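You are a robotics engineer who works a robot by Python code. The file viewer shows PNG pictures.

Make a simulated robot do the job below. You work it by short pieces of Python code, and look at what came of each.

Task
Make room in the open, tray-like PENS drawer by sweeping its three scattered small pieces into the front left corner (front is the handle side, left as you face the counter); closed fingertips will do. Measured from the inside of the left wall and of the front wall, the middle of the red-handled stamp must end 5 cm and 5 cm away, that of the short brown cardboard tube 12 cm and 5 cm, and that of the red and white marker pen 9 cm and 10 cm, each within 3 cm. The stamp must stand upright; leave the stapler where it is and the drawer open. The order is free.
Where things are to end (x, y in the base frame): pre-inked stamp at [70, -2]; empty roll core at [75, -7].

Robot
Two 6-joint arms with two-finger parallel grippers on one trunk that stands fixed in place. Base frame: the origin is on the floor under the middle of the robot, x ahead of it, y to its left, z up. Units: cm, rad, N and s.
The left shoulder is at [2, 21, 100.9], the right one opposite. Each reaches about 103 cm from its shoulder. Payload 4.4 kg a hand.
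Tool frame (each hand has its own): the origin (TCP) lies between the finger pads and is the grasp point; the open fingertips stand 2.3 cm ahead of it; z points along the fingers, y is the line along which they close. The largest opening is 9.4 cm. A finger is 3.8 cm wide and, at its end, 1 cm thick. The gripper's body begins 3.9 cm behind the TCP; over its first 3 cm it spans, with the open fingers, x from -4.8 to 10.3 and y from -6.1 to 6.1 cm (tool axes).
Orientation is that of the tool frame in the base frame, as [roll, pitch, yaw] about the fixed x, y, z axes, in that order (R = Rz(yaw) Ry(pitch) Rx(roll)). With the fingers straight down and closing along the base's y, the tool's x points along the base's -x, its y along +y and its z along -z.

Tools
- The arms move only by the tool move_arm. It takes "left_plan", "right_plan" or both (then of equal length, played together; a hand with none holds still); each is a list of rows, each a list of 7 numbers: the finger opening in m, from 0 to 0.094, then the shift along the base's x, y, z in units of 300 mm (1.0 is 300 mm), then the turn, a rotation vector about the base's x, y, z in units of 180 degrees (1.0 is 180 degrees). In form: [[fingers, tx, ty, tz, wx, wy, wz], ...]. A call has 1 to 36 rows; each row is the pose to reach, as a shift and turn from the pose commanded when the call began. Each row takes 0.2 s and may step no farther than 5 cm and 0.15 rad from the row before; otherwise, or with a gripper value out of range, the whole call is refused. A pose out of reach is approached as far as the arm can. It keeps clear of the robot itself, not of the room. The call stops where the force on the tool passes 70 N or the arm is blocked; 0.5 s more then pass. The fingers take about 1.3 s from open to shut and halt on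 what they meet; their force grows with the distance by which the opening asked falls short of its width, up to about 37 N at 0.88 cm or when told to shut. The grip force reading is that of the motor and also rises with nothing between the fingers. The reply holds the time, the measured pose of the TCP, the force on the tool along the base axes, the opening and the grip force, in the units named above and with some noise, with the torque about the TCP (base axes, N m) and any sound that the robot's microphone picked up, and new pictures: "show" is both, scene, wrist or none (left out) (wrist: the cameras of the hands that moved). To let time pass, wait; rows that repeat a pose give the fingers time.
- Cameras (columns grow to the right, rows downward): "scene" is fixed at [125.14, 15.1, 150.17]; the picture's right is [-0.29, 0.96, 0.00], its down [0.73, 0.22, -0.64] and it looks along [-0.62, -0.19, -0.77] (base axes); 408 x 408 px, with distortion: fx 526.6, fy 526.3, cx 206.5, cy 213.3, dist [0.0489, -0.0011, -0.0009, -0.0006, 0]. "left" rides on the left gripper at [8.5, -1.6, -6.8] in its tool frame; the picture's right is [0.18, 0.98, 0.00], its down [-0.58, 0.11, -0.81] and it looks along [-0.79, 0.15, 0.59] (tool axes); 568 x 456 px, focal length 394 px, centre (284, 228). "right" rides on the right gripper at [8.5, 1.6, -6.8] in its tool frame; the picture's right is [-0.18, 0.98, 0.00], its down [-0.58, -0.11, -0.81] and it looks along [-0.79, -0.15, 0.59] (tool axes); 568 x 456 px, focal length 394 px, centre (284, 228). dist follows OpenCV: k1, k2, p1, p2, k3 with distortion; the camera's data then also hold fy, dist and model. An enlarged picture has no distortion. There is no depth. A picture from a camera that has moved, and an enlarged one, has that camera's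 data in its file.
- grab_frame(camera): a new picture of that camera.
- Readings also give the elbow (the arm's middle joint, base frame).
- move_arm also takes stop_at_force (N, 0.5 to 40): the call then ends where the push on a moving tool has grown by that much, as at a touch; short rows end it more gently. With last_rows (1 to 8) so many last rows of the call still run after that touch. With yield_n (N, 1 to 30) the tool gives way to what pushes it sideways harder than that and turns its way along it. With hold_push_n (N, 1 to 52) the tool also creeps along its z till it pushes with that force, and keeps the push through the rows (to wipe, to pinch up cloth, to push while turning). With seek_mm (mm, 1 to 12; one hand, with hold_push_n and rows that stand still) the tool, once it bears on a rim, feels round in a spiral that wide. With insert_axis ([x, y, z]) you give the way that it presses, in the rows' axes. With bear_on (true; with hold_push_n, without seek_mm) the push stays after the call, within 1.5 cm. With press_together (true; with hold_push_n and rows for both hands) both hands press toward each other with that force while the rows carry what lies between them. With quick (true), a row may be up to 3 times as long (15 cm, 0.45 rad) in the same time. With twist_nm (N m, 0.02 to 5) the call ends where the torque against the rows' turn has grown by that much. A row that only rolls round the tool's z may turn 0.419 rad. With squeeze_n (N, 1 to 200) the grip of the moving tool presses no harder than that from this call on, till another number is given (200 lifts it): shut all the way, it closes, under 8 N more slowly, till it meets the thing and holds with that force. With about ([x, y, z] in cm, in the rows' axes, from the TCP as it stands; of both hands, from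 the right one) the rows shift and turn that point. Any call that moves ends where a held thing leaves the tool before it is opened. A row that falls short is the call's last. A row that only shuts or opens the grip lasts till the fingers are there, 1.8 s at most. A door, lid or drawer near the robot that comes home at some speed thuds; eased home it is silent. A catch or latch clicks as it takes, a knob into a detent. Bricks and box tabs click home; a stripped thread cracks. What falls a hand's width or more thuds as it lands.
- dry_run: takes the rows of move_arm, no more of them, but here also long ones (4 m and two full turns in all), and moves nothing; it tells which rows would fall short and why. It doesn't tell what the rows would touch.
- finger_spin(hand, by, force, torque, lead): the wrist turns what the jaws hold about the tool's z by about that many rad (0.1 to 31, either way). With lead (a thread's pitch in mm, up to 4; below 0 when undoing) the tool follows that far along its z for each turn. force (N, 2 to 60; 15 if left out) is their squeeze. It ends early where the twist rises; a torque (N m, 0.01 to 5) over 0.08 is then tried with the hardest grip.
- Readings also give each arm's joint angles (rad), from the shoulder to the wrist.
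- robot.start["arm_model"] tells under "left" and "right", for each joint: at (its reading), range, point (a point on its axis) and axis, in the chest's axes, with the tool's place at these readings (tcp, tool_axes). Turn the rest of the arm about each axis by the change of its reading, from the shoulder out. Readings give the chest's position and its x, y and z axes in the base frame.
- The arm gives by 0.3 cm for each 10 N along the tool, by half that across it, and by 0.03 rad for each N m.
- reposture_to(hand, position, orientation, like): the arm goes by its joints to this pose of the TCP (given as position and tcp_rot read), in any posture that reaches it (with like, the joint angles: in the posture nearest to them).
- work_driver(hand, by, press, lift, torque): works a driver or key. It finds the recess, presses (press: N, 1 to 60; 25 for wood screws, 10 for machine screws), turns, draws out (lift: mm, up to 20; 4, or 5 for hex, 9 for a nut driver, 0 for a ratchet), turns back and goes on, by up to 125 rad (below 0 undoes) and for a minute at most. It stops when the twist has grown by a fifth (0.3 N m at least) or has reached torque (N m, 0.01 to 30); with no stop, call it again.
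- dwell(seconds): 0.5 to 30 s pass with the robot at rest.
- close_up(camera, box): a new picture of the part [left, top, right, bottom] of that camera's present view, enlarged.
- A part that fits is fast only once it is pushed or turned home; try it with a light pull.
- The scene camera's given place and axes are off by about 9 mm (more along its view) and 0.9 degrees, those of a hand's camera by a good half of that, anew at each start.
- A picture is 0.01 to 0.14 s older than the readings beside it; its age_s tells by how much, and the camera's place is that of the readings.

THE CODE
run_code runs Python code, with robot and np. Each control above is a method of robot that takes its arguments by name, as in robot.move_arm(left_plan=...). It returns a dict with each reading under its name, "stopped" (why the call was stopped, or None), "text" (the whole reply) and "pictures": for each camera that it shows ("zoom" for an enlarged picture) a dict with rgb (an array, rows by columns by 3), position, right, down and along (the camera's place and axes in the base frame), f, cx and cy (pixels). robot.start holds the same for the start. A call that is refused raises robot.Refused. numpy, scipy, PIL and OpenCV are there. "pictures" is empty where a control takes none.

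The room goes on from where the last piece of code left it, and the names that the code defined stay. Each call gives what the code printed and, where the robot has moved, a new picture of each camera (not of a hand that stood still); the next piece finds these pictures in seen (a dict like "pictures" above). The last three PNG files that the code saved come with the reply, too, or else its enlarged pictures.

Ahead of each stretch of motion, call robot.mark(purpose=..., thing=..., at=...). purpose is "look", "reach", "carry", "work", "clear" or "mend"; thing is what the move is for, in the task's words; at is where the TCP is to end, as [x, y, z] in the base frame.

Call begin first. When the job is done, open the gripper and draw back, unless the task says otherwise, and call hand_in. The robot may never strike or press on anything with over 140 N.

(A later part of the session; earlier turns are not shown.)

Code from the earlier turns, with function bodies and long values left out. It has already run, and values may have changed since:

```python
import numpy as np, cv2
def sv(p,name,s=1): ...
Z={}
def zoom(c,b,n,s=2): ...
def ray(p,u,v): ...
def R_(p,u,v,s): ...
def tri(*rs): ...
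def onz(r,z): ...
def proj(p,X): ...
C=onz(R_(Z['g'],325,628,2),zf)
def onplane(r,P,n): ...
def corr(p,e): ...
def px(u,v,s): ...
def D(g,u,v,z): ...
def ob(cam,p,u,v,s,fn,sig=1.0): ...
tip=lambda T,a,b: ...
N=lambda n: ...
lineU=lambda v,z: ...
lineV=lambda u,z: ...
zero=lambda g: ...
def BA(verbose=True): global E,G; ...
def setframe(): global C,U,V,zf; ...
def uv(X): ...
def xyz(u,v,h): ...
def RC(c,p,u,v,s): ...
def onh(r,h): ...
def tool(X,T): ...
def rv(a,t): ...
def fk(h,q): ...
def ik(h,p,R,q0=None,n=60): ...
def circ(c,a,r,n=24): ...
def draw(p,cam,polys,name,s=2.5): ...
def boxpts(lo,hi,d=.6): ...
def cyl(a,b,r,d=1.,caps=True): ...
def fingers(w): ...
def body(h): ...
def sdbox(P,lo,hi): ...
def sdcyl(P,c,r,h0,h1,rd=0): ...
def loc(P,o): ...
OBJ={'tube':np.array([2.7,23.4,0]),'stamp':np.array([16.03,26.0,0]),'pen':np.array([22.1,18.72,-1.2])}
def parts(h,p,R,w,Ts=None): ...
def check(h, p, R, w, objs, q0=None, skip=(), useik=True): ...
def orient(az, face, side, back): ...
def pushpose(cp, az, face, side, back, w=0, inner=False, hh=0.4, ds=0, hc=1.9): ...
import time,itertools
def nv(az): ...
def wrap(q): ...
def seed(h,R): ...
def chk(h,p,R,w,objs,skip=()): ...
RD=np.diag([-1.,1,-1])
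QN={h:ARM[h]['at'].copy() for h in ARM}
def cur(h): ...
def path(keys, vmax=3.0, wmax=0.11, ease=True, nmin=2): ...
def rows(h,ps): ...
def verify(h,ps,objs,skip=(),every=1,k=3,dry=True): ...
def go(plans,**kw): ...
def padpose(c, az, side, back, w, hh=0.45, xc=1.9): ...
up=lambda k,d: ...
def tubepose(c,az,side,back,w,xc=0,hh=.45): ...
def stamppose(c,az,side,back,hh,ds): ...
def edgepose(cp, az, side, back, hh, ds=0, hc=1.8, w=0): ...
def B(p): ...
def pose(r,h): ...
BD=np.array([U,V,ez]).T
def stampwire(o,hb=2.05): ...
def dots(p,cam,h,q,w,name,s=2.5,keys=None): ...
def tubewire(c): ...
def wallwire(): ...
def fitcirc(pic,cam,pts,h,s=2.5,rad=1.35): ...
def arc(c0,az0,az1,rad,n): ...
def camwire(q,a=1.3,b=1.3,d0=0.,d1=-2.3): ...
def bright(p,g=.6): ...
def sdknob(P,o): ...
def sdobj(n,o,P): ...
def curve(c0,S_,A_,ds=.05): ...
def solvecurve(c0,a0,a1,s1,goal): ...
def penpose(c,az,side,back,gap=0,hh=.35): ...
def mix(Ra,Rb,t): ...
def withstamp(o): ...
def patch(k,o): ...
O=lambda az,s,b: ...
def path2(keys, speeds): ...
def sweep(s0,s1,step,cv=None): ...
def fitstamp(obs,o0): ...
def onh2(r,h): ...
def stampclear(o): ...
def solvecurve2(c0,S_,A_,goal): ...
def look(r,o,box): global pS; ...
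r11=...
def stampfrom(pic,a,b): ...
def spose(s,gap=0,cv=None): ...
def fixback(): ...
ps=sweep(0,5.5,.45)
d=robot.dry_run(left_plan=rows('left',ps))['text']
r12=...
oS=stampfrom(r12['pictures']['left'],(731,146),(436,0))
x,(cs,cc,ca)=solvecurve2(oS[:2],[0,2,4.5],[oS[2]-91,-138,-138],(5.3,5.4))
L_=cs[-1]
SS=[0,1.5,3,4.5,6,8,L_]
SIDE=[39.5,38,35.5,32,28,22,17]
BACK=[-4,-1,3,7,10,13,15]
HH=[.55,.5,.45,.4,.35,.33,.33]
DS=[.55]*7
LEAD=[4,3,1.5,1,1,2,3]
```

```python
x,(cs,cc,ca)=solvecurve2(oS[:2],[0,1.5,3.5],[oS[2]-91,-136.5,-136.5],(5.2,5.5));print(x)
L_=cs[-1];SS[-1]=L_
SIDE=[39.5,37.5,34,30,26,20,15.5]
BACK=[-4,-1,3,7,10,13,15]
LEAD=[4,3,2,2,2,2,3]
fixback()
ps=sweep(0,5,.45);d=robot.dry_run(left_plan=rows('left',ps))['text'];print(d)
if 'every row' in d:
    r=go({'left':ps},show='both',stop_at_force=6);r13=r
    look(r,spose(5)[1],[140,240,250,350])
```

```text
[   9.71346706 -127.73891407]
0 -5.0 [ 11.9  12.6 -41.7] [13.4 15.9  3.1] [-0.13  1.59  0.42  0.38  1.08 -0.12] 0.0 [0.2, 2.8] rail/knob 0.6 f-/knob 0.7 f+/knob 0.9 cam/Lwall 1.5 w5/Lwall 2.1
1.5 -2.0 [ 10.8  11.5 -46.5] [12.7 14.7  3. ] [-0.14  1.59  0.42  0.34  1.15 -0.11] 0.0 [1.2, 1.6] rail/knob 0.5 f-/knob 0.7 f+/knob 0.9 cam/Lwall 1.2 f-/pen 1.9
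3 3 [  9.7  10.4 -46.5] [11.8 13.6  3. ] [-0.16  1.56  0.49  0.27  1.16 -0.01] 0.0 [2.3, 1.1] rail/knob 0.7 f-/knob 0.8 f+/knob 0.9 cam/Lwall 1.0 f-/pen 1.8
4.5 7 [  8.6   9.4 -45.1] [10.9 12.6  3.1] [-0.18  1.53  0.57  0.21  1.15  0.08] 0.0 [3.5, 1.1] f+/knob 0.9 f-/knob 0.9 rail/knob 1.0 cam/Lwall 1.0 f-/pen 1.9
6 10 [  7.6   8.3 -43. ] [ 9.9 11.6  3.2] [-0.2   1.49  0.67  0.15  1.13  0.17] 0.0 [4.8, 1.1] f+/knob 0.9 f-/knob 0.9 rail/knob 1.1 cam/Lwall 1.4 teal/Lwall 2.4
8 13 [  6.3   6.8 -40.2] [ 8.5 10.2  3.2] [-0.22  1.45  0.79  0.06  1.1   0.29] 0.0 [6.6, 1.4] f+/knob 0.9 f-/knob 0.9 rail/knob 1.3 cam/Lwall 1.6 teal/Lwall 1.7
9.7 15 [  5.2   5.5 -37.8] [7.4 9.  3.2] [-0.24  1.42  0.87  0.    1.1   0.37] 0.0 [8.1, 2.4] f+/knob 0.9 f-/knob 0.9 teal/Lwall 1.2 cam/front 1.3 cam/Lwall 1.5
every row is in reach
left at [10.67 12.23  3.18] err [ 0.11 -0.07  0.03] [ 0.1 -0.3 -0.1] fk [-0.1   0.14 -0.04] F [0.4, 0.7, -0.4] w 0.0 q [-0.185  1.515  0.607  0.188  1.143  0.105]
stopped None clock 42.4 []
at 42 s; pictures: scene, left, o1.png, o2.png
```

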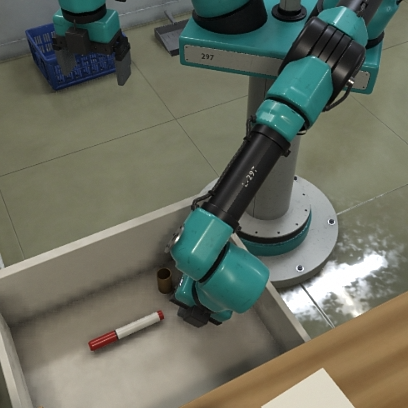

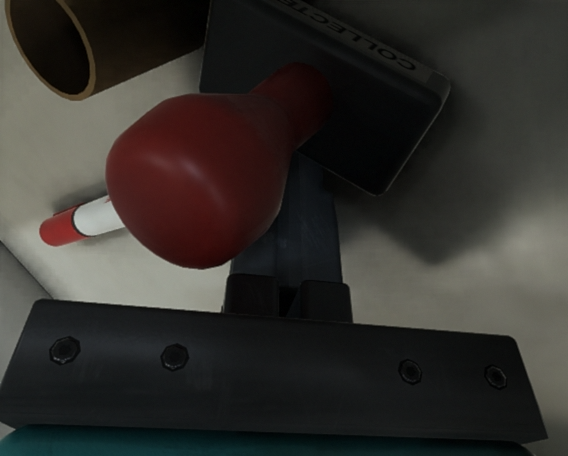

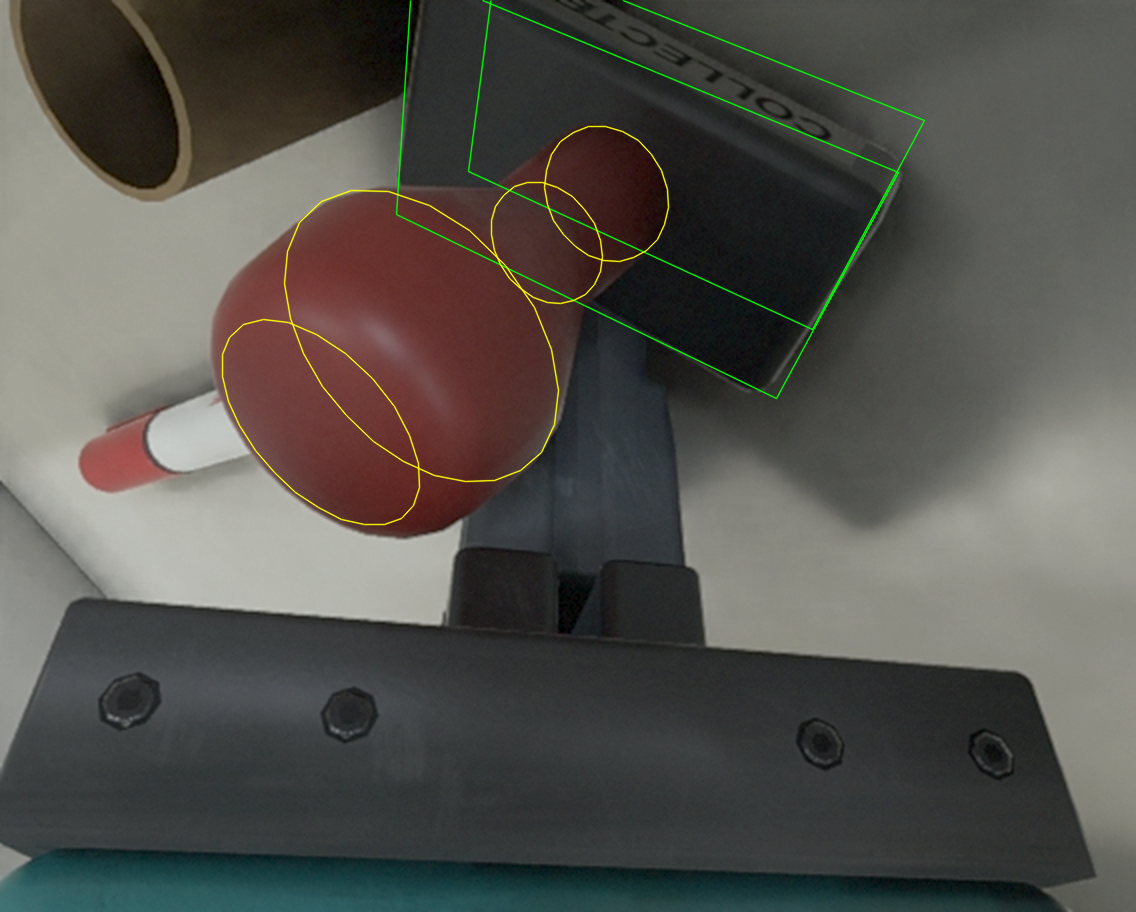

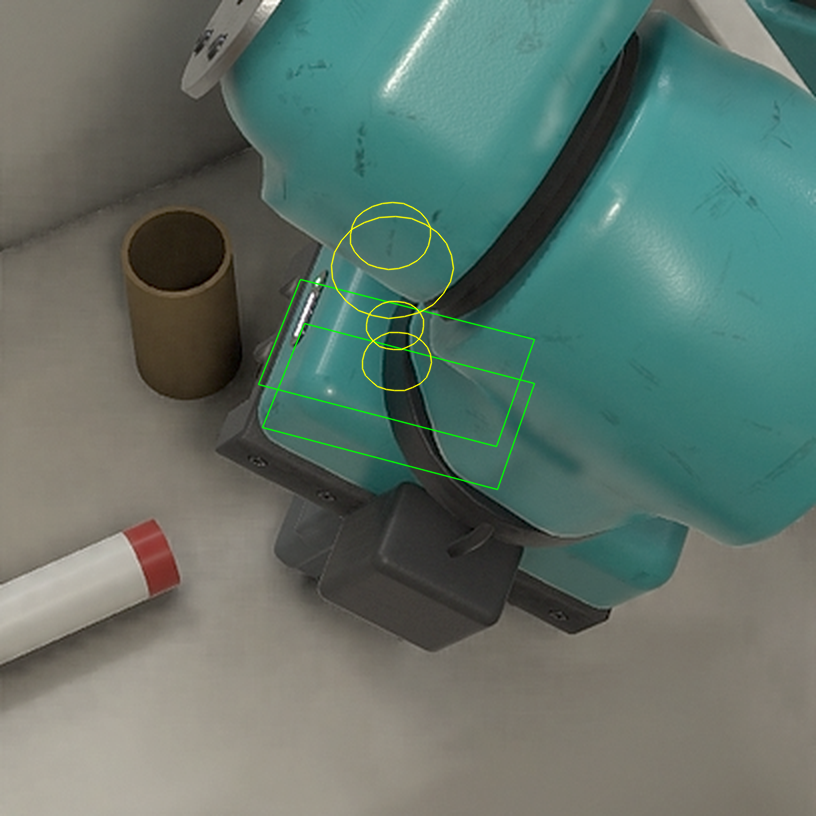

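```python
ps=sweep(5,L_,.45)
r=go({'left':ps},show='both',stop_at_force=6);r14=r
draw(bright(r['pictures']['left']),'left',stampwire(spose(L_)[1],2.2)+wallwire(),'o1.png',2)
```

```text
left at [7.4  9.05 3.3 ] err [-0.02  0.02  0.06] [-0.2 -0.2 -0.2] fk [-0.    0.12 -0.11] F [0.8, 0.0, 0.0] w 0.0 q [-0.237  1.428  0.857  0.005  1.103  0.358]
stopped None clock 45.0 []
at 45 s; pictures: scene, left, o1.png
```

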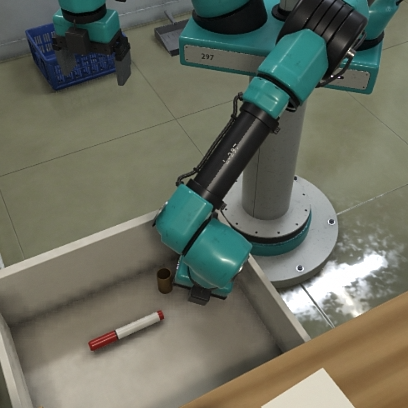

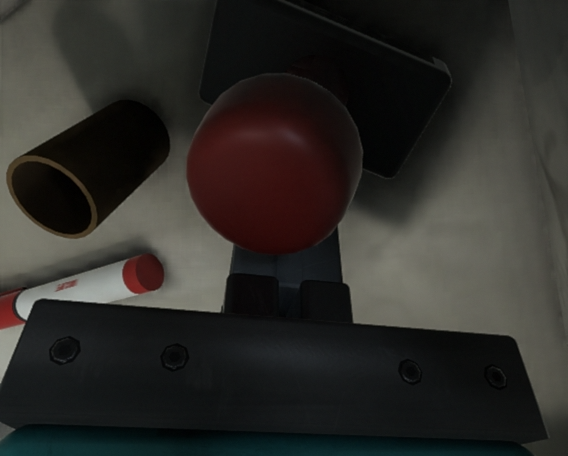

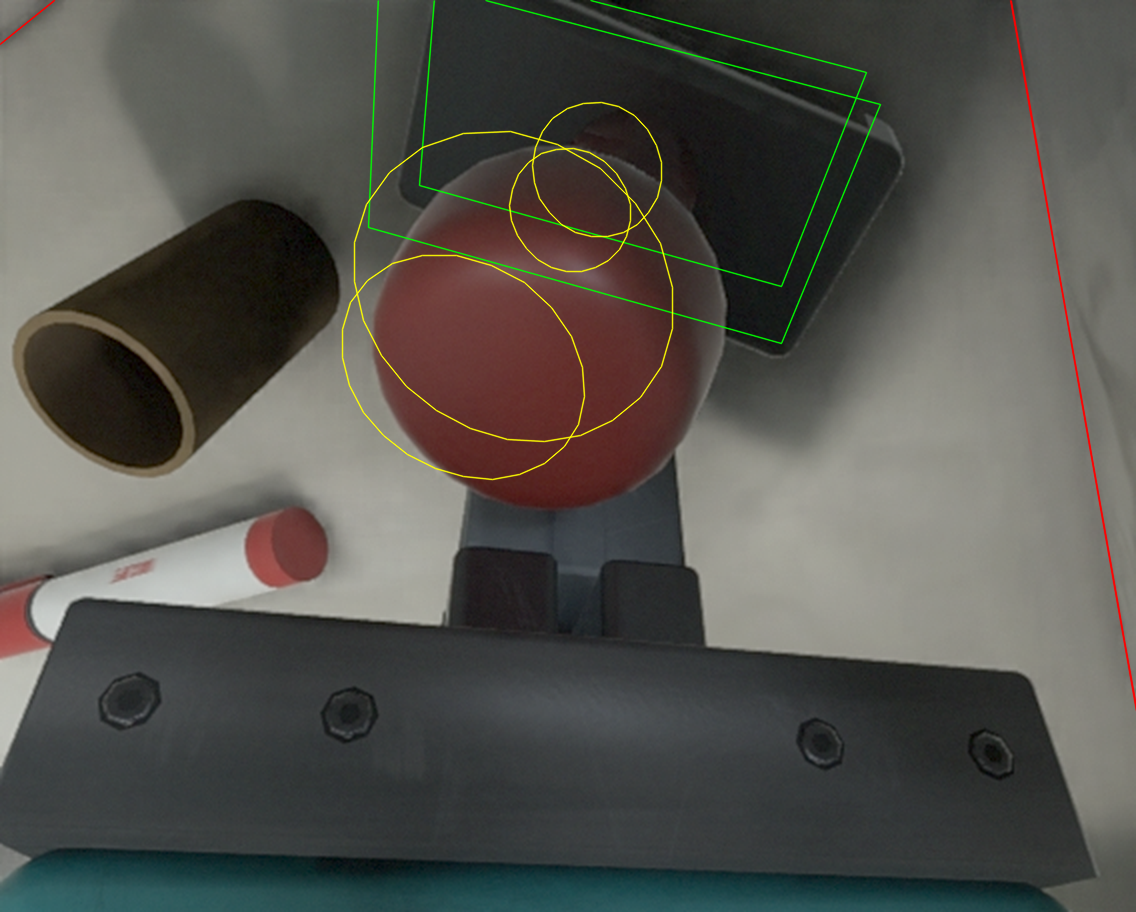

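```python
p14=r14['pictures']['left']
oS,e=fitstamp([('left',p14,903,165,2,np.array([-2.97,-1.52,2.1])),('left',p14,782,355,2,np.array([-2.97,1.52,2.1])),('left',p14,402,195,2,np.array([2.97,1.52,2.1]))],[5,5.7,-48]);print(oS,e)
OBJ['stamp']=OBJ['knob']=oS
def endpose(e,az,side,back,gap=0,hh=.3):
    R,n,t=orient(az,'+x',side,back);A=np.vstack(fingers(0))@R.T;z=hh-A[:,2].min()
    a=R@np.array([1.9,0,2.3]);a=a-R[:,2]*(1.1-(a[2]+z))/(-R[2,2])
    g=gap+.6*np.tan(np.radians(max(0,-back)))
    return (np.r_[np.array(e)-g*n[:2]-a[:2],z],R,0)
for e_,gap in (((28.8,10.58),.7),((24,10.6),0),((20,10.6),0),((15.8,10.6),0)):
    print(e_)
    for side,back in itertools.product((0,-5,-10,-15,-20),(0,-6,-12,-18,-24)):
        o_=dict(OBJ);o_['pen']=np.r_[e_[0]-6.75,e_[1],0];k=endpose(e_,180,side,back,gap)
        qq,err,o=chk('right',*k,o_,skip=['pen'])
        if err<.05 and .44<qq[2]<.72:print('  ',side,back,qq.round(2),' '.join('%s/%s %.1f'%(a,b,c) for c,a,b in o[:4]))
```

```text
[  4.82   5.77 -46.09] [ 0.08  0.05 -0.02 -0.1  -0.06  0.05]
(28.8, 10.58)
   -10 -24 [-0.07  1.52  0.67 -0.86  0.71  1.37] cam/pen 2.9 fore/front 3.3 teal/front 3.6 rail/pen 3.9
   -15 -18 [-0.06  1.51  0.63 -0.62  0.69  1.18] teal/front 2.7 neck/front 3.0 w5/front 3.4 rail/front 3.8
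   -20 -12 [-0.04  1.53  0.53 -0.37  0.72  0.98] neck/front 1.7 teal/front 1.8 w5/front 1.8 rail/front 3.2
(24, 10.6)
   0 -18 [-0.14  1.56  0.59 -0.74  0.97  1.34] cam/pen 3.7 rail/pen 4.0 cam/tube 5.0 teal/front 5.5
   -5 -12 [-0.12  1.54  0.59 -0.58  0.93  1.22] rail/pen 4.3 teal/front 4.5 cam/pen 4.8 cam/tube 4.9
   -10 -6 [-0.1   1.53  0.55 -0.4   0.92  1.09] teal/front 3.6 neck/front 4.3 rail/front 4.3 rail/pen 4.6
   -15 0 [-0.07  1.54  0.48 -0.22  0.95  0.96] teal/front 2.7 w5/front 3.0 neck/front 3.0 rail/front 3.8
   -15 -6 [-0.09  1.46  0.7  -0.37  0.76  1.08] teal/front 2.7 neck/front 3.1 w5/front 3.3 rail/front 3.8
   -20 0 [-0.06  1.47  0.63 -0.16  0.8   0.93] w5/front 1.6 neck/front 1.7 teal/front 1.9 rail/front 3.2
(20, 10.6)
   0 -6 [-0.16  1.56  0.54 -0.49  1.09  1.2 ] rail/pen 4.4 cam/tube 5.2 rail/tube 5.4 teal/front 5.5
   -5 0 [-0.13  1.55  0.52 -0.34  1.07  1.09] teal/front 4.5 rail/pen 4.6 rail/front 5.0 cam/tube 5.3
   -10 0 [-0.12  1.47  0.69 -0.31  0.9   1.09] teal/front 3.6 neck/front 4.3 rail/front 4.3 w5/front 4.5
(15.8, 10.6)
   0 0 [-0.18  1.5   0.69 -0.4   1.05  1.21] rail/tube 2.3 f-/tube 3.9 teal/tube 4.0 rail/pen 4.5
at 45 s; pictures: none, as the robot has not moved
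```

```python
def resample(keys,n,prof):
    fine=[keys[0]]+path(keys,vmax=.05,wmax=.003,ease=False);v=np.interp(np.linspace(0,1,n),np.linspace(0,1,len(prof)),prof)
    return [fine[int(round(t*(len(fine)-1)))] for t in np.cumsum(v)/v.sum()]
kl=cur('left');kr=cur('right');RV=BD.T@RD
LP=(np.array([-9.,19.,25.]),RV,0)
psl=resample([kl,up(kl,[1.3,1.4,1.5]),(kl[0]+[1.5,3,10],mix(kl[1],RV,.35),0),(kl[0]+[-3,5.5,18],mix(kl[1],RV,.7),0),LP],15,[.4,1,1.2,1.2,1.2,1.2,1,.4])
psl=[(p,R,float(np.clip((i-5)*1.4,0,9.4))) for i,(p,R,w) in enumerate(psl)]
E0=endpose((28.8,10.58),180,-18,-14,.8,.35)
psr=resample([kr,(np.array([22.,-3.,26.5]),mix(kr[1],E0[1],.55),0),(np.array([29.,8.8,17.5]),E0[1],0),up(E0,[-.2,.1,6]),E0],23,[.2,.8,1.2,1.3,1.3,1.2,1,.7,.2])
psr=[(p,R,float(np.clip(9.4-(i+1)*1.,0,9.4))) for i,(p,R,w) in enumerate(psr)]
psl=psl+[psl[-1]]*(len(psr)-len(psl))
verify('left',psl[:15],OBJ,dry=False);verify('right',psr,OBJ,dry=False)
from scipy.spatial import cKDTree
ql,qr=QN['left'],QN['right'];dd=[]
for a,b in zip(psl,psr):
    ql,_=ik('left',C+BD@a[0],BD@a[1],ql);qr,_=ik('right',C+BD@b[0],BD@b[1],qr)
    A_=np.vstack(list(parts('left',*a,fk('left',ql)[2]).values()));B_=np.vstack(list(parts('right',*b,fk('right',qr)[2]).values()));dd.append(round(float(cKDTree(A_).query(B_)[0].min()),1))
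print(dd);print(robot.dry_run(left_plan=rows('left',psl),right_plan=rows('right',psr))['text'])
```

```text
0 [8.  9.6 3.7] 0.0 [-0.24  1.44  0.81  0.    1.14  0.37]  f+/stamp 0.8 f-/stamp 1.0 f+/knob 1.7
1 [ 8.7 10.5  4.9] 0.0 [-0.24  1.46  0.73  0.    1.2   0.37]  f+/stamp 2.2 f-/stamp 2.5 teal/Lwall 2.6
2 [ 8.8 11.1  7.3] 0.0 [-0.25  1.42  0.75 -0.02  1.21  0.38]  f+/knob 2.9 f-/knob 2.9 teal/Lwall 3.1
3 [ 8.9 11.5  9.9] 0.0 [-0.27  1.38  0.79 -0.06  1.2   0.4 ]  f+/knob 3.4 f-/knob 3.5 rail/Lwall 4.0
4 [ 8.9 11.9 12.7] 0.0 [-0.28  1.33  0.83 -0.11  1.19  0.42]  f+/knob 5.2 f-/knob 5.2 rail/Lwall 6.1
5 [ 8.5 12.6 15.5] 0.0 [-0.29  1.28  0.87 -0.15  1.19  0.44]  f+/Lwall 6.9 f+/knob 7.5 f-/knob 7.5
6 [ 7.3 13.3 18. ] 1.4 [-0.3   1.22  0.94 -0.19  1.16  0.45]  f+/Lwall 6.7 f-/Lwall 8.3 f-/knob 9.6
7 [ 5.6 14.  20.2] 2.8 [-0.3   1.15  1.03 -0.23  1.13  0.46]  f+/Lwall 7.3 f-/Lwall 9.0 f-/front 11.4
8 [ 3.4 15.  21.9] 4.2 [-0.29  1.08  1.13 -0.28  1.09  0.47]  f+/Lwall 8.4 f-/Lwall 9.6 f-/front 12.6
9 [ 0.9 15.9 23.1] 5.6 [-0.27  1.02  1.22 -0.32  1.05  0.48]  f+/Lwall 9.5 f-/Lwall 10.1 f+/counter 13.3
10 [-1.7 16.8 24. ] 7.0 [-0.25  0.96  1.31 -0.36  1.01  0.48]  f+/Lwall 10.6 f-/Lwall 10.8 f+/counter 12.2
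11 [-4.1 17.6 24.6] 8.4 [-0.23  0.91  1.39 -0.39  0.98  0.48]  f-/Lwall 11.3 f+/counter 11.3 f+/Lwall 12.1
12 [-6.5 18.3 24.9] 9.4 [-0.21  0.87  1.45 -0.41  0.94  0.48]  f+/counter 10.5 f-/Lwall 11.6 f+/Lwall 13.6
13 [-8.1 18.7 25. ] 9.4 [-0.2   0.84  1.5  -0.43  0.92  0.48]  f+/counter 10.2 f-/Lwall 11.7 f+/cabL 13.3
14 [-9. 19. 25.] 9.4 [-0.19  0.83  1.52 -0.44  0.91  0.48]  f+/counter 10.0 f-/Lwall 11.9 f+/cabL 13.2
0 [ 10.8 -22.6  31.4] 8.4 [-0.14  0.42  2.05 -0.5   0.78  0.53]  f+/front 22.0 rail/front 26.6 f+/Lwall 26.6
1 [ 11.4 -21.7  31.4] 7.4 [-0.14  0.44  2.02 -0.5   0.78  0.54]  f+/front 21.5 rail/front 26.0 f-/front 26.0
2 [ 12.2 -20.2  31.3] 6.4 [-0.14  0.47  1.98 -0.49  0.78  0.56]  f+/front 20.7 f-/front 24.6 rail/front 25.2
3 [ 13.2 -18.4  31.1] 5.4 [-0.15  0.5   1.93 -0.48  0.78  0.58]  f+/front 19.5 f-/front 22.8 rail/front 24.2
4 [ 14.5 -16.2  30.7] 4.4 [-0.15  0.54  1.86 -0.47  0.78  0.61]  f+/front 18.1 f-/front 20.7 rail/front 23.0
5 [ 15.9 -13.7  30.2] 3.4 [-0.15  0.59  1.79 -0.47  0.77  0.65]  f+/front 16.6 f-/front 18.5 rail/front 21.8
6 [ 17.4 -11.   29.4] 2.4 [-0.14  0.65  1.71 -0.46  0.76  0.69]  f+/front 14.9 f-/front 16.1 rail/front 20.5
7 [18.9 -8.3 28.5] 1.4 [-0.14  0.71  1.63 -0.46  0.75  0.74]  f+/front 13.3 f-/front 13.9 rail/front 19.1
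8 [20.5 -5.6 27.5] 0.4 [-0.14  0.77  1.54 -0.46  0.75  0.79]  f+/front 11.7 f-/front 11.9 rail/front 17.7
9 [22.1 -2.8 26.4] 0.0 [-0.14  0.83  1.44 -0.46  0.74  0.85]  f+/front 10.1 f-/front 10.1 rail/front 16.2
10 [23.6 -0.1 25.2] 0.0 [-0.14  0.9   1.35 -0.47  0.72  0.92]  f-/front 8.6 f+/front 8.8 rail/front 14.3
11 [25.   2.6 23.8] 0.0 [-0.13  0.97  1.25 -0.49  0.71  1.01]  f-/front 7.3 f+/front 7.8 rail/front 12.2
12 [26.4  5.  22.1] 0.0 [-0.13  1.04  1.16 -0.51  0.69  1.09]  f-/front 6.9 f+/front 7.7 rail/front 10.1
13 [27.7  7.2 20.1] 0.0 [-0.13  1.12  1.05 -0.52  0.69  1.16]  f-/front 7.4 rail/front 8.0 f+/front 8.4
14 [28.9  8.7 17.8] 0.0 [-0.12  1.2   0.94 -0.52  0.69  1.17]  rail/front 6.1 teal/front 7.5 f-/front 7.9
15 [29.8  9.4 15.2] 0.0 [-0.1   1.27  0.85 -0.5   0.71  1.13]  rail/front 4.5 teal/front 5.4 f-/front 7.6
16 [30.5  9.9 12.6] 0.0 [-0.09  1.33  0.76 -0.48  0.73  1.1 ]  teal/front 3.8 rail/front 3.8 f-/Rwall 7.1
17 [30.9 10.1 10.2] 0.0 [-0.08  1.39  0.69 -0.47  0.73  1.08]  teal/front 3.1 rail/front 3.5 neck/front 5.3
18 [31.  10.1  8.1] 0.0 [-0.07  1.43  0.65 -0.47  0.73  1.07]  teal/front 2.5 f-/pen 3.5 rail/front 3.5
19 [31.1 10.1  6.2] 0.0 [-0.06  1.47  0.61 -0.46  0.72  1.06]  f-/pen 1.9 f+/pen 2.0 teal/front 2.2
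20 [31.2 10.1  4.7] 0.0 [-0.05  1.5   0.58 -0.46  0.72  1.05]  f+/pen 1.1 f-/pen 1.1 teal/front 2.2
21 [31.2 10.   3.7] 0.0 [-0.05  1.52  0.56 -0.46  0.72  1.04]  f+/pen 0.9 f-/pen 0.9 teal/front 2.2
22 [31.2 10.   3.2] 0.0 [-0.05  1.53  0.55 -0.46  0.72  1.04]  f+/pen 0.8 f-/pen 0.8 teal/front 2.2
[21.6, 21.6, 20.4, 18.4, 16.1, 14.0, 12.3, 10.8, 9.5, 8.7, 9.5, 11.5, 13.9, 16.1, 17.5, 18.2, 18.9, 19.7, 20.4, 21.1, 21.4, 21.4, 21.5]
every row is in reach
at 45 s; pictures: scene
```

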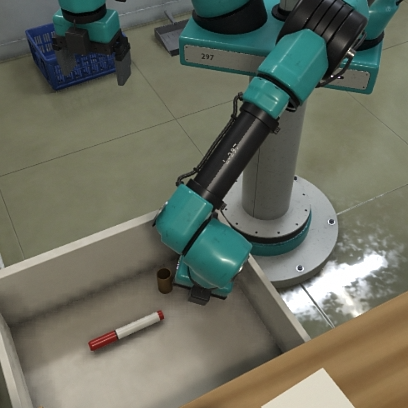

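```python
robot.mark(purpose='clear',thing='red-handled stamp',at=B(LP[0]))
r=go({'left':psl[:15]})
if not r['stopped']:
    robot.mark(purpose='reach',thing='red and white marker pen',at=B(E0[0]))
    r=go({'right':psr},show='both');r15=r
    sv(bright(r['pictures']['right']),'o1.png',2);zoom('scene',[60,210,240,380],'v',2.5)
```

```text
left at [-9.1  19.06 25.01] err [-0.1   0.06  0.01] [-0.3 -0.   0. ] fk [-0.04  0.02 -0.05] F [-0.5, -0.4, -0.6] w 9.41 q [-0.183  0.827  1.518 -0.433  0.913  0.473]
stopped None clock 48.4 []
right at [31.24 10.04  3.22] err [ 0.07  0.03 -0.03] [-0.1  0.1  0.1] fk [-0.11  0.03  0.12] F [-0.7, -0.4, -0.9] w 0.01 q [-0.049  1.529  0.541 -0.452  0.731  1.038]
stopped None clock 53.3 []
v 1197.7 331.8 18.8 (408, 408, 3)
at 53 s; pictures: scene, right, left, o1.png, zv.png
```

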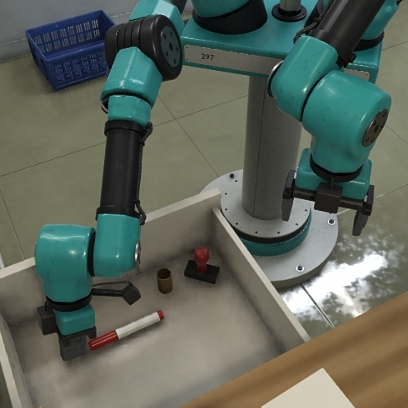

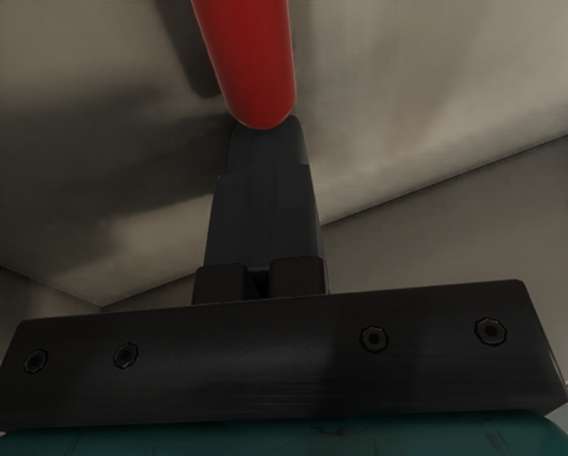

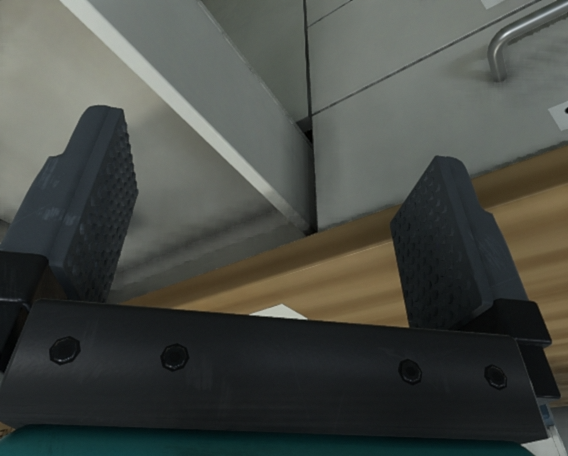

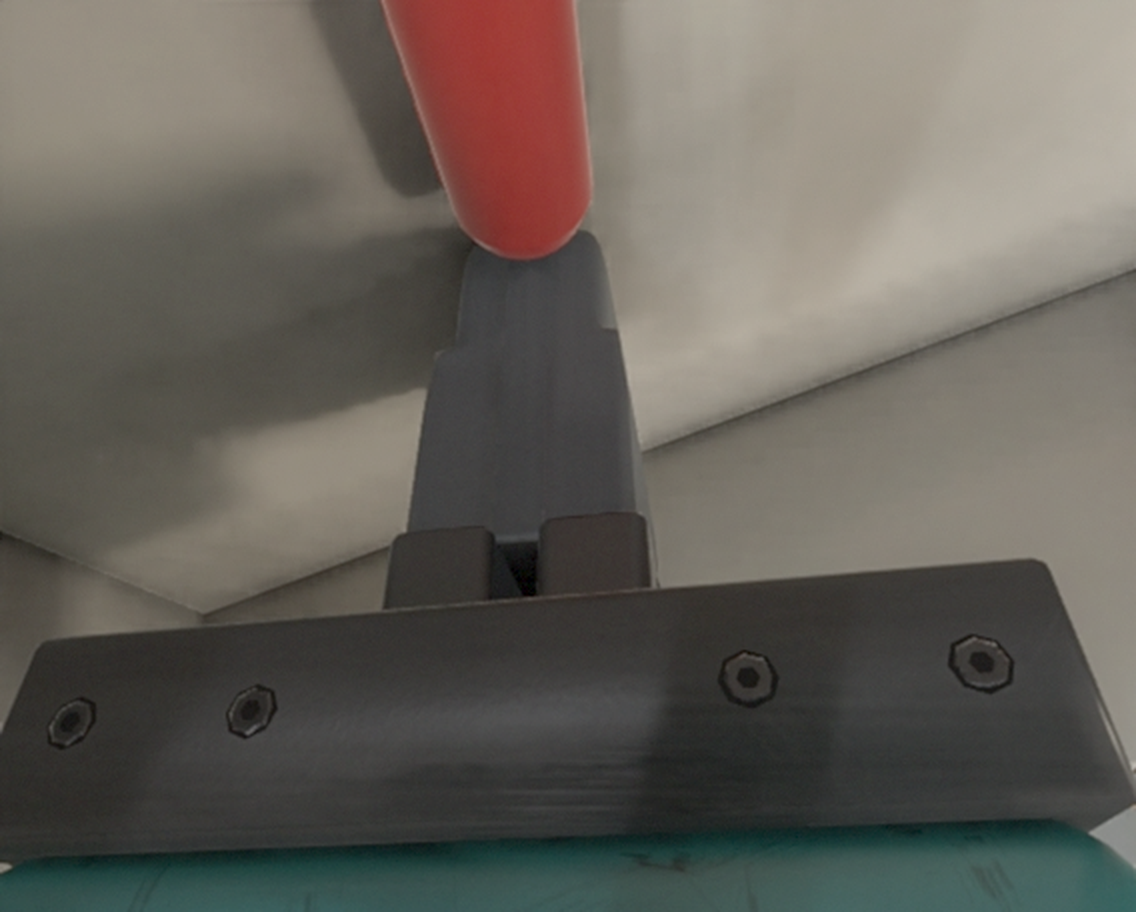

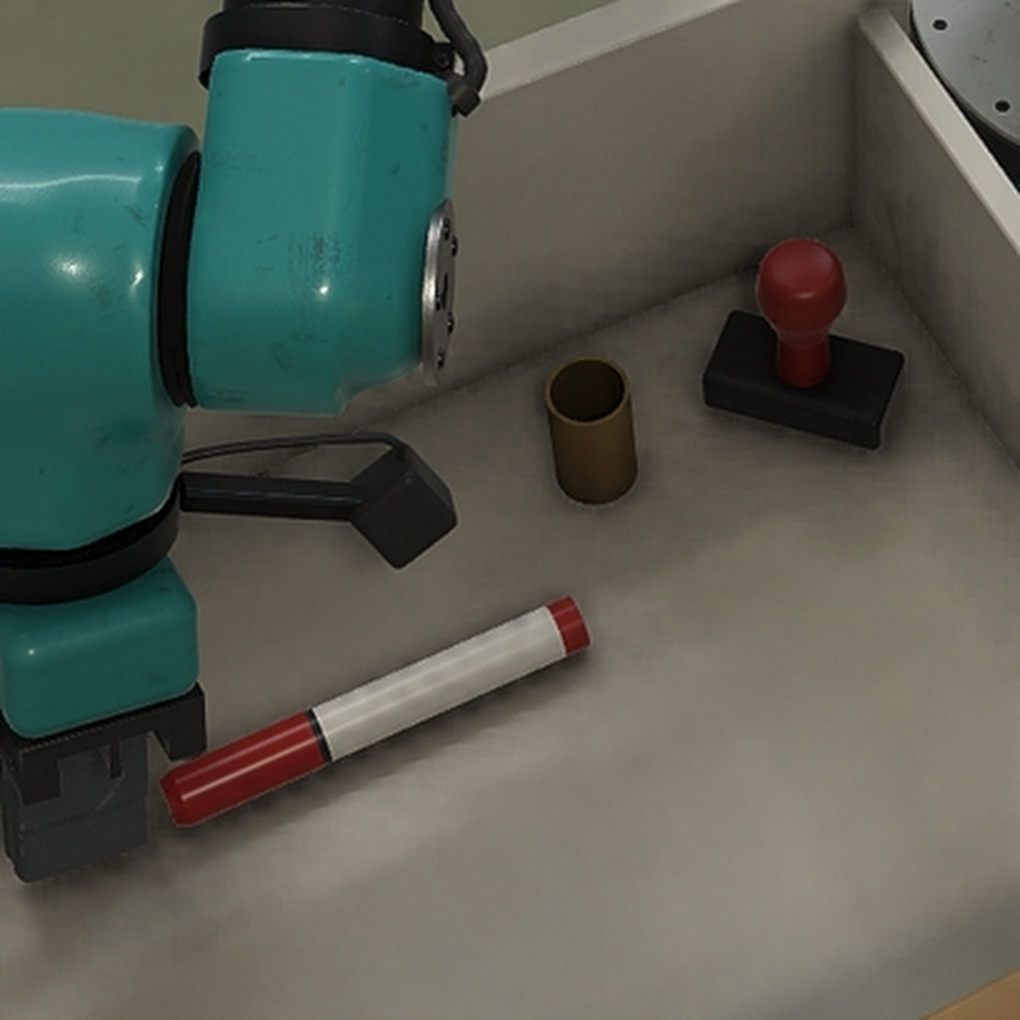

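```python
print('stamp',[onh(RC('scene',Z['v'],*a,2.5),2.1)[:2] for a in [(733,311),(905,354),(879,422),(703,376)]],'pen',onh(RC('scene',Z['v'],581,620,2.5),.93),onh(RC('scene',Z['v'],168,803,2.5),1))
E1=endpose((15.9,10.58),180,-4,0,0,.3)
robot.mark(purpose='work',thing='red and white marker pen',at=B(E1[0]))
ps=path([cur('right'),endpose((28.6,10.58),180,-18,-12.5,0,.3),endpose((26.3,10.58),180,-17.5,-6.5,0,.3),endpose((24,10.58),180,-16,-1,0,.3)],vmax=.5)
verify('right',ps,{k:OBJ[k] for k in('tube','stamp','knob')},every=3,dry=False)
r=go({'right':ps},show='both',stop_at_force=5);r16=r
zoom('scene',[80,225,230,365],'v',2.5)
```

```text
stamp [array([6.07, 2.83]), array([1.8 , 7.05]), array([3.82, 9.02]), array([8.1 , 4.74])] pen [15.2  10.56  0.93] [28.78 10.56  1.  ]
0 [31.  10.   3.2] 0.0 [-0.05  1.52  0.56 -0.45  0.72  1.04]  teal/front 2.2 neck/front 2.2 w5/front 2.4
3 [29.7 10.   3.1] 0.0 [-0.06  1.5   0.61 -0.42  0.72  1.04]  teal/front 2.2 neck/front 2.2 w5/front 2.4
6 [28.3 10.   3. ] 0.0 [-0.06  1.5   0.59 -0.33  0.78  1.  ]  teal/front 2.2 neck/front 2.4 w5/front 2.5
9 [26.8 10.1  2.9] 0.0 [-0.07  1.5   0.58 -0.27  0.84  0.98]  teal/front 2.4 neck/front 2.5 w5/front 2.6
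12 [25.9 10.1  2.8] 0.0 [-0.07  1.51  0.56 -0.23  0.88  0.97]  teal/front 2.5 neck/front 2.8 w5/front 2.8
right at [25.83 10.26  2.96] err [-0.05  0.17  0.12] [-0.  -0.3  0.2] fk [ 0.13 -0.18 -0.14] F [-0.4, -0.6, -0.4] w 0.01 q [-0.073  1.508  0.565 -0.237  0.876  0.976]
stopped None clock 56.2 []
v 1436.4 343.8 -18.4 (408, 408, 3)
at 56 s; pictures: scene, right, zv.png
```

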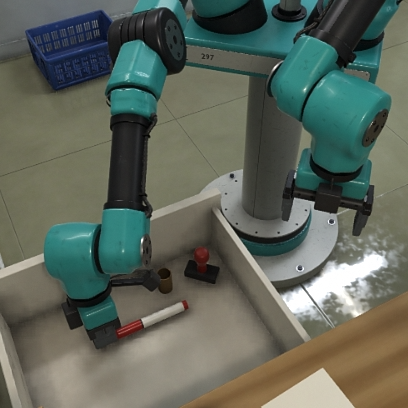

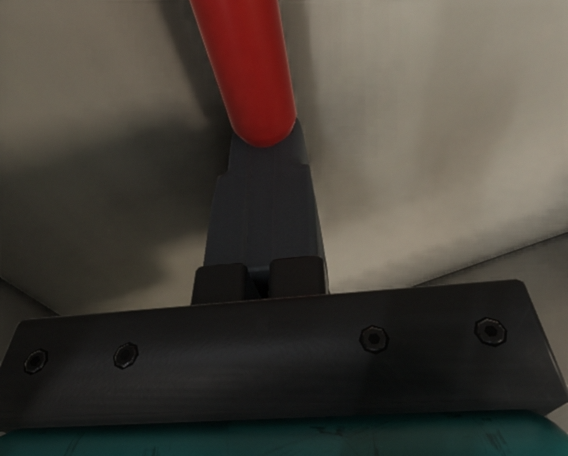

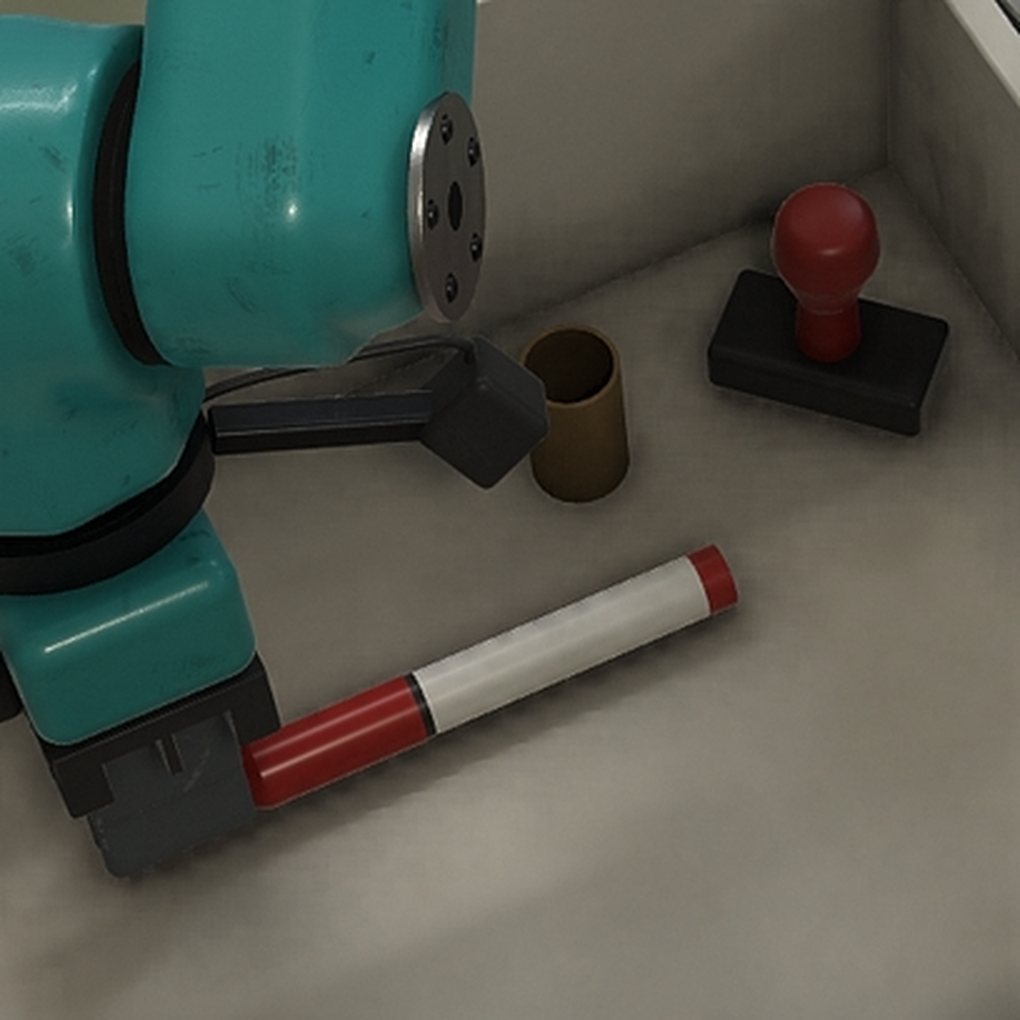

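```python
a=onh(RC('scene',Z['v'],727,572,2.5),.93);b=onh(RC('scene',Z['v'],250,779,2.5),1);print(a,b,np.degrees(np.arctan2(*(a-b)[1::-1])))
ps=path([cur('right'),endpose((20,10.58),180,-9,0,0,.3),E1],vmax=.6)
verify('right',ps,{k:OBJ[k] for k in('tube','stamp','knob')},every=3,dry=False)
```

```text
[10.45 10.69  0.93] [23.88 10.57  1.  ] 179.48806324834163
0 [25.7 10.1  2.8] 0.0 [-0.08  1.51  0.57 -0.24  0.88  0.98]  teal/front 2.6 neck/front 2.8 w5/front 2.9
3 [24.2 10.2  2.8] 0.0 [-0.1   1.5   0.6  -0.27  0.91  1.03]  teal/front 3.1 neck/front 3.6 w5/front 3.7
6 [22.4 10.3  2.7] 0.0 [-0.12  1.49  0.65 -0.31  0.93  1.08]  teal/front 3.6 neck/front 4.3 rail/front 4.3
9 [20.7 10.4  2.7] 0.0 [-0.14  1.47  0.7  -0.34  0.93  1.13]  teal/front 4.1 rail/tube 4.5 rail/front 4.7
12 [19.  10.4  2.7] 0.0 [-0.16  1.46  0.76 -0.37  0.94  1.18]  rail/tube 3.0 teal/tube 4.0 teal/front 4.5
15 [17.8 10.5  2.7] 0.0 [-0.17  1.45  0.79 -0.38  0.93  1.21]  rail/tube 2.1 teal/tube 3.7 f-/tube 3.7
at 56 s; pictures: none, as the robot has not moved
```

```python
r=go({'right':ps},show='both',stop_at_force=5);r17=r
zoom('scene',[120,225,250,350],'v',2.5)
```

```text
right at [17.95 10.47  2.84] err [ 0.15 -0.    0.17] [0.1 0.  0.2] fk [-0.23  0.1  -0.13] F [0.0, -0.2, 0.1] w 0.01 q [-0.173  1.452  0.792 -0.382  0.934  1.206]
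stopped None clock 60.1 []
v 1654.1 271.2 -28.8 (408, 408, 3)
at 60 s; pictures: scene, right, zv.png
```

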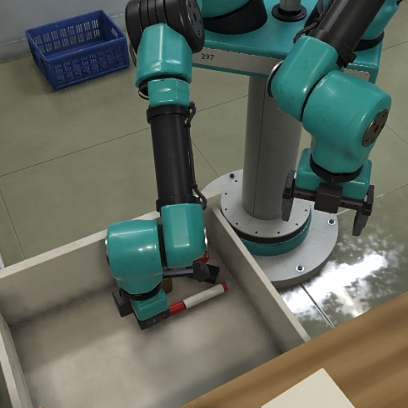

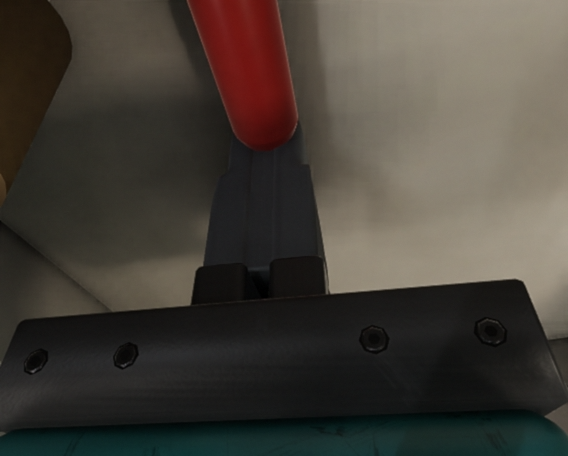

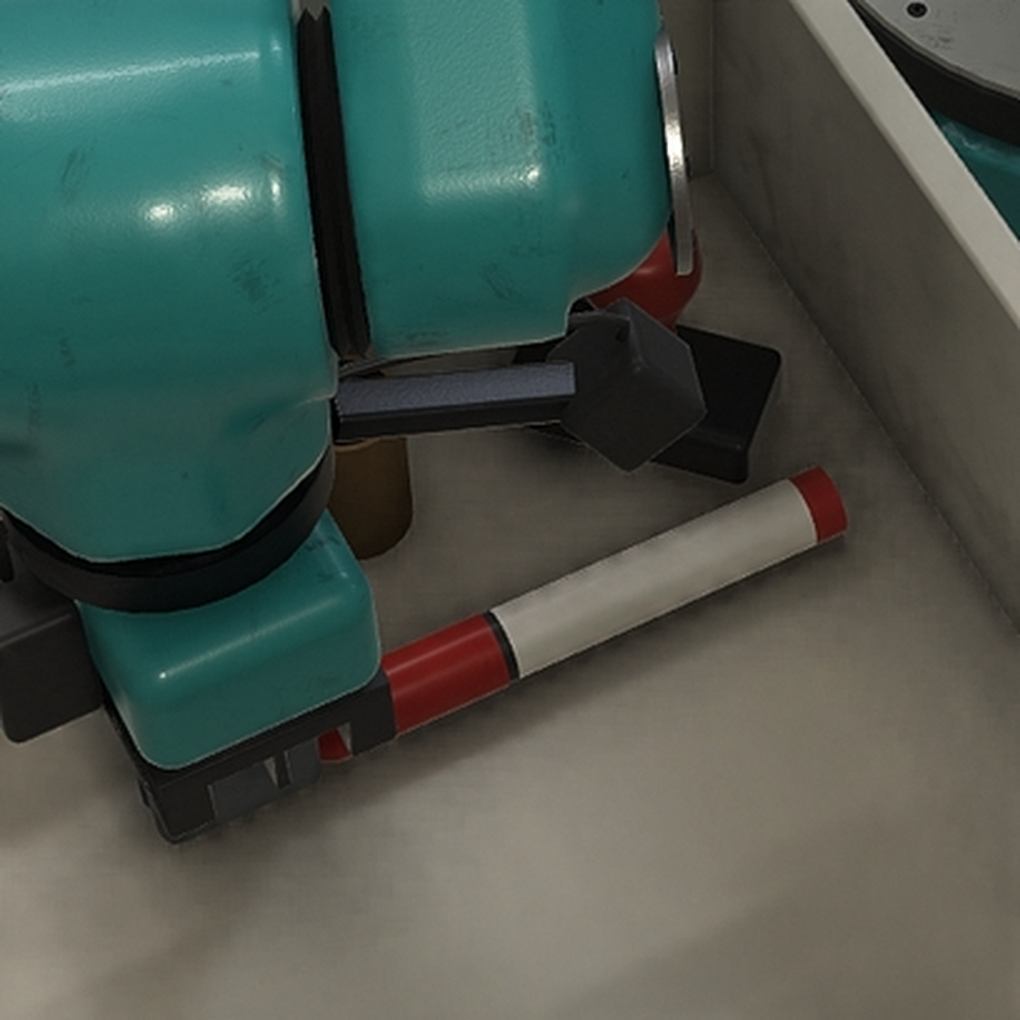

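```python
a=onh(RC('scene',Z['v'],837,497,2.5),.93);b=onh(RC('scene',Z['v'],501,646,2.5),1);print(a,b)
kr=cur('right');RP=(np.array([19.,-5.,27.]),mix(kr[1],RV,.6),0)
ps=resample([kr,up(kr,[1.5,.1,1.2]),up(kr,[2.3,0,11]),(kr[0]+[2.3,-4,19.5],mix(kr[1],RV,.2),0),RP],15,[.4,1,1.2,1.2,1.2,1.2,1,.4])
ps=[(p,R,float(np.clip((i-4)*1.4,0,9.4))) for i,(p,R,w) in enumerate(ps)]
OBJ['pen']=np.array([a[0]+6.75,10.6,0])
verify('right',ps,OBJ,dry=False)
ok=min(check('right',*k,OBJ,useik=False)[2][0][0] for k in ps[1:])
if abs(a[0]+6.75-9)<1 and ok>1:
    robot.mark(purpose='clear',thing='red and white marker pen',at=B(RP[0]))
    r=go({'right':ps},show='both');r18=r
    zoom('scene',[140,220,250,330],'w',2.5);zoom('scene',[0,180,260,408],'x',2.5)
```

```text
[ 2.22 10.61  0.93] [11.04 10.63  1.  ]
0 [18.6 10.5  3.1] 0.0 [-0.17  1.46  0.75 -0.38  0.96  1.19]  f+/pen 0.9 f-/pen 0.9 rail/tube 3.0
1 [19.4 10.6  4.4] 0.0 [-0.16  1.46  0.71 -0.37  1.    1.17]  f+/pen 1.8 f-/pen 1.8 rail/tube 4.5
2 [19.8 10.6  6.7] 0.0 [-0.17  1.43  0.72 -0.36  1.02  1.17]  f-/pen 3.3 f+/pen 3.3 teal/front 5.0
3 [20.  10.5  9.3] 0.0 [-0.18  1.39  0.73 -0.36  1.05  1.16]  teal/front 5.1 rail/front 5.2 f-/pen 5.5
4 [20.1 10.5 12. ] 0.0 [-0.19  1.35  0.75 -0.35  1.07  1.16]  rail/front 5.5 teal/front 6.3 f-/tube 7.7
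5 [20.1 10.4 14.7] 1.4 [-0.2   1.32  0.76 -0.34  1.1   1.16]  rail/front 6.8 teal/front 8.1 f-/front 8.2
6 [20.1  9.6 17.4] 2.8 [-0.21  1.26  0.81 -0.34  1.11  1.13]  f-/front 7.1 rail/front 8.3 teal/front 10.0
7 [20.1  8.3 19.9] 4.2 [-0.21  1.2   0.88 -0.35  1.11  1.08]  f-/front 6.0 rail/front 10.0 f+/front 10.8
8 [20.1  6.6 22.1] 5.6 [-0.21  1.13  0.97 -0.35  1.1   1.02]  f-/front 6.2 f+/front 10.8 rail/front 11.9
9 [20.   4.5 23.8] 7.0 [-0.2   1.06  1.06 -0.36  1.08  0.96]  f-/front 7.4 f+/front 10.7 rail/front 13.6
10 [19.8  2.1 25.1] 8.4 [-0.2   0.99  1.17 -0.36  1.05  0.9 ]  f-/front 8.8 f+/front 10.7 rail/front 15.0
11 [19.5 -0.3 26.1] 9.4 [-0.19  0.93  1.26 -0.37  1.02  0.84]  f-/front 10.0 f+/front 10.6 rail/front 16.0
12 [19.3 -2.5 26.7] 9.4 [-0.18  0.88  1.34 -0.39  0.99  0.79]  f+/front 10.7 f-/front 11.2 rail/front 16.7
13 [19.1 -4.1 26.9] 9.4 [-0.17  0.85  1.4  -0.39  0.97  0.75]  f+/front 10.9 f-/front 12.0 rail/front 17.0
14 [19. -5. 27.] 9.4 [-0.17  0.83  1.43 -0.4   0.96  0.73]  f+/front 11.0 f-/front 12.5 rail/front 17.1
right at [19.   -4.94 26.86] err [-0.    0.06 -0.14] [-0.1  0.1 -0.3] fk [-0.01  0.05  0.06] F [-0.4, 0.0, -0.2] w 9.37 q [-0.166  0.831  1.428 -0.396  0.963  0.731]
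stopped None clock 63.5 []
w 1953.9 246.5 -24.7 (408, 408, 3)
x 831.9 323.4 77.2 (408, 408, 3)
at 63 s; pictures: scene, right, zw.png, zx.png
```

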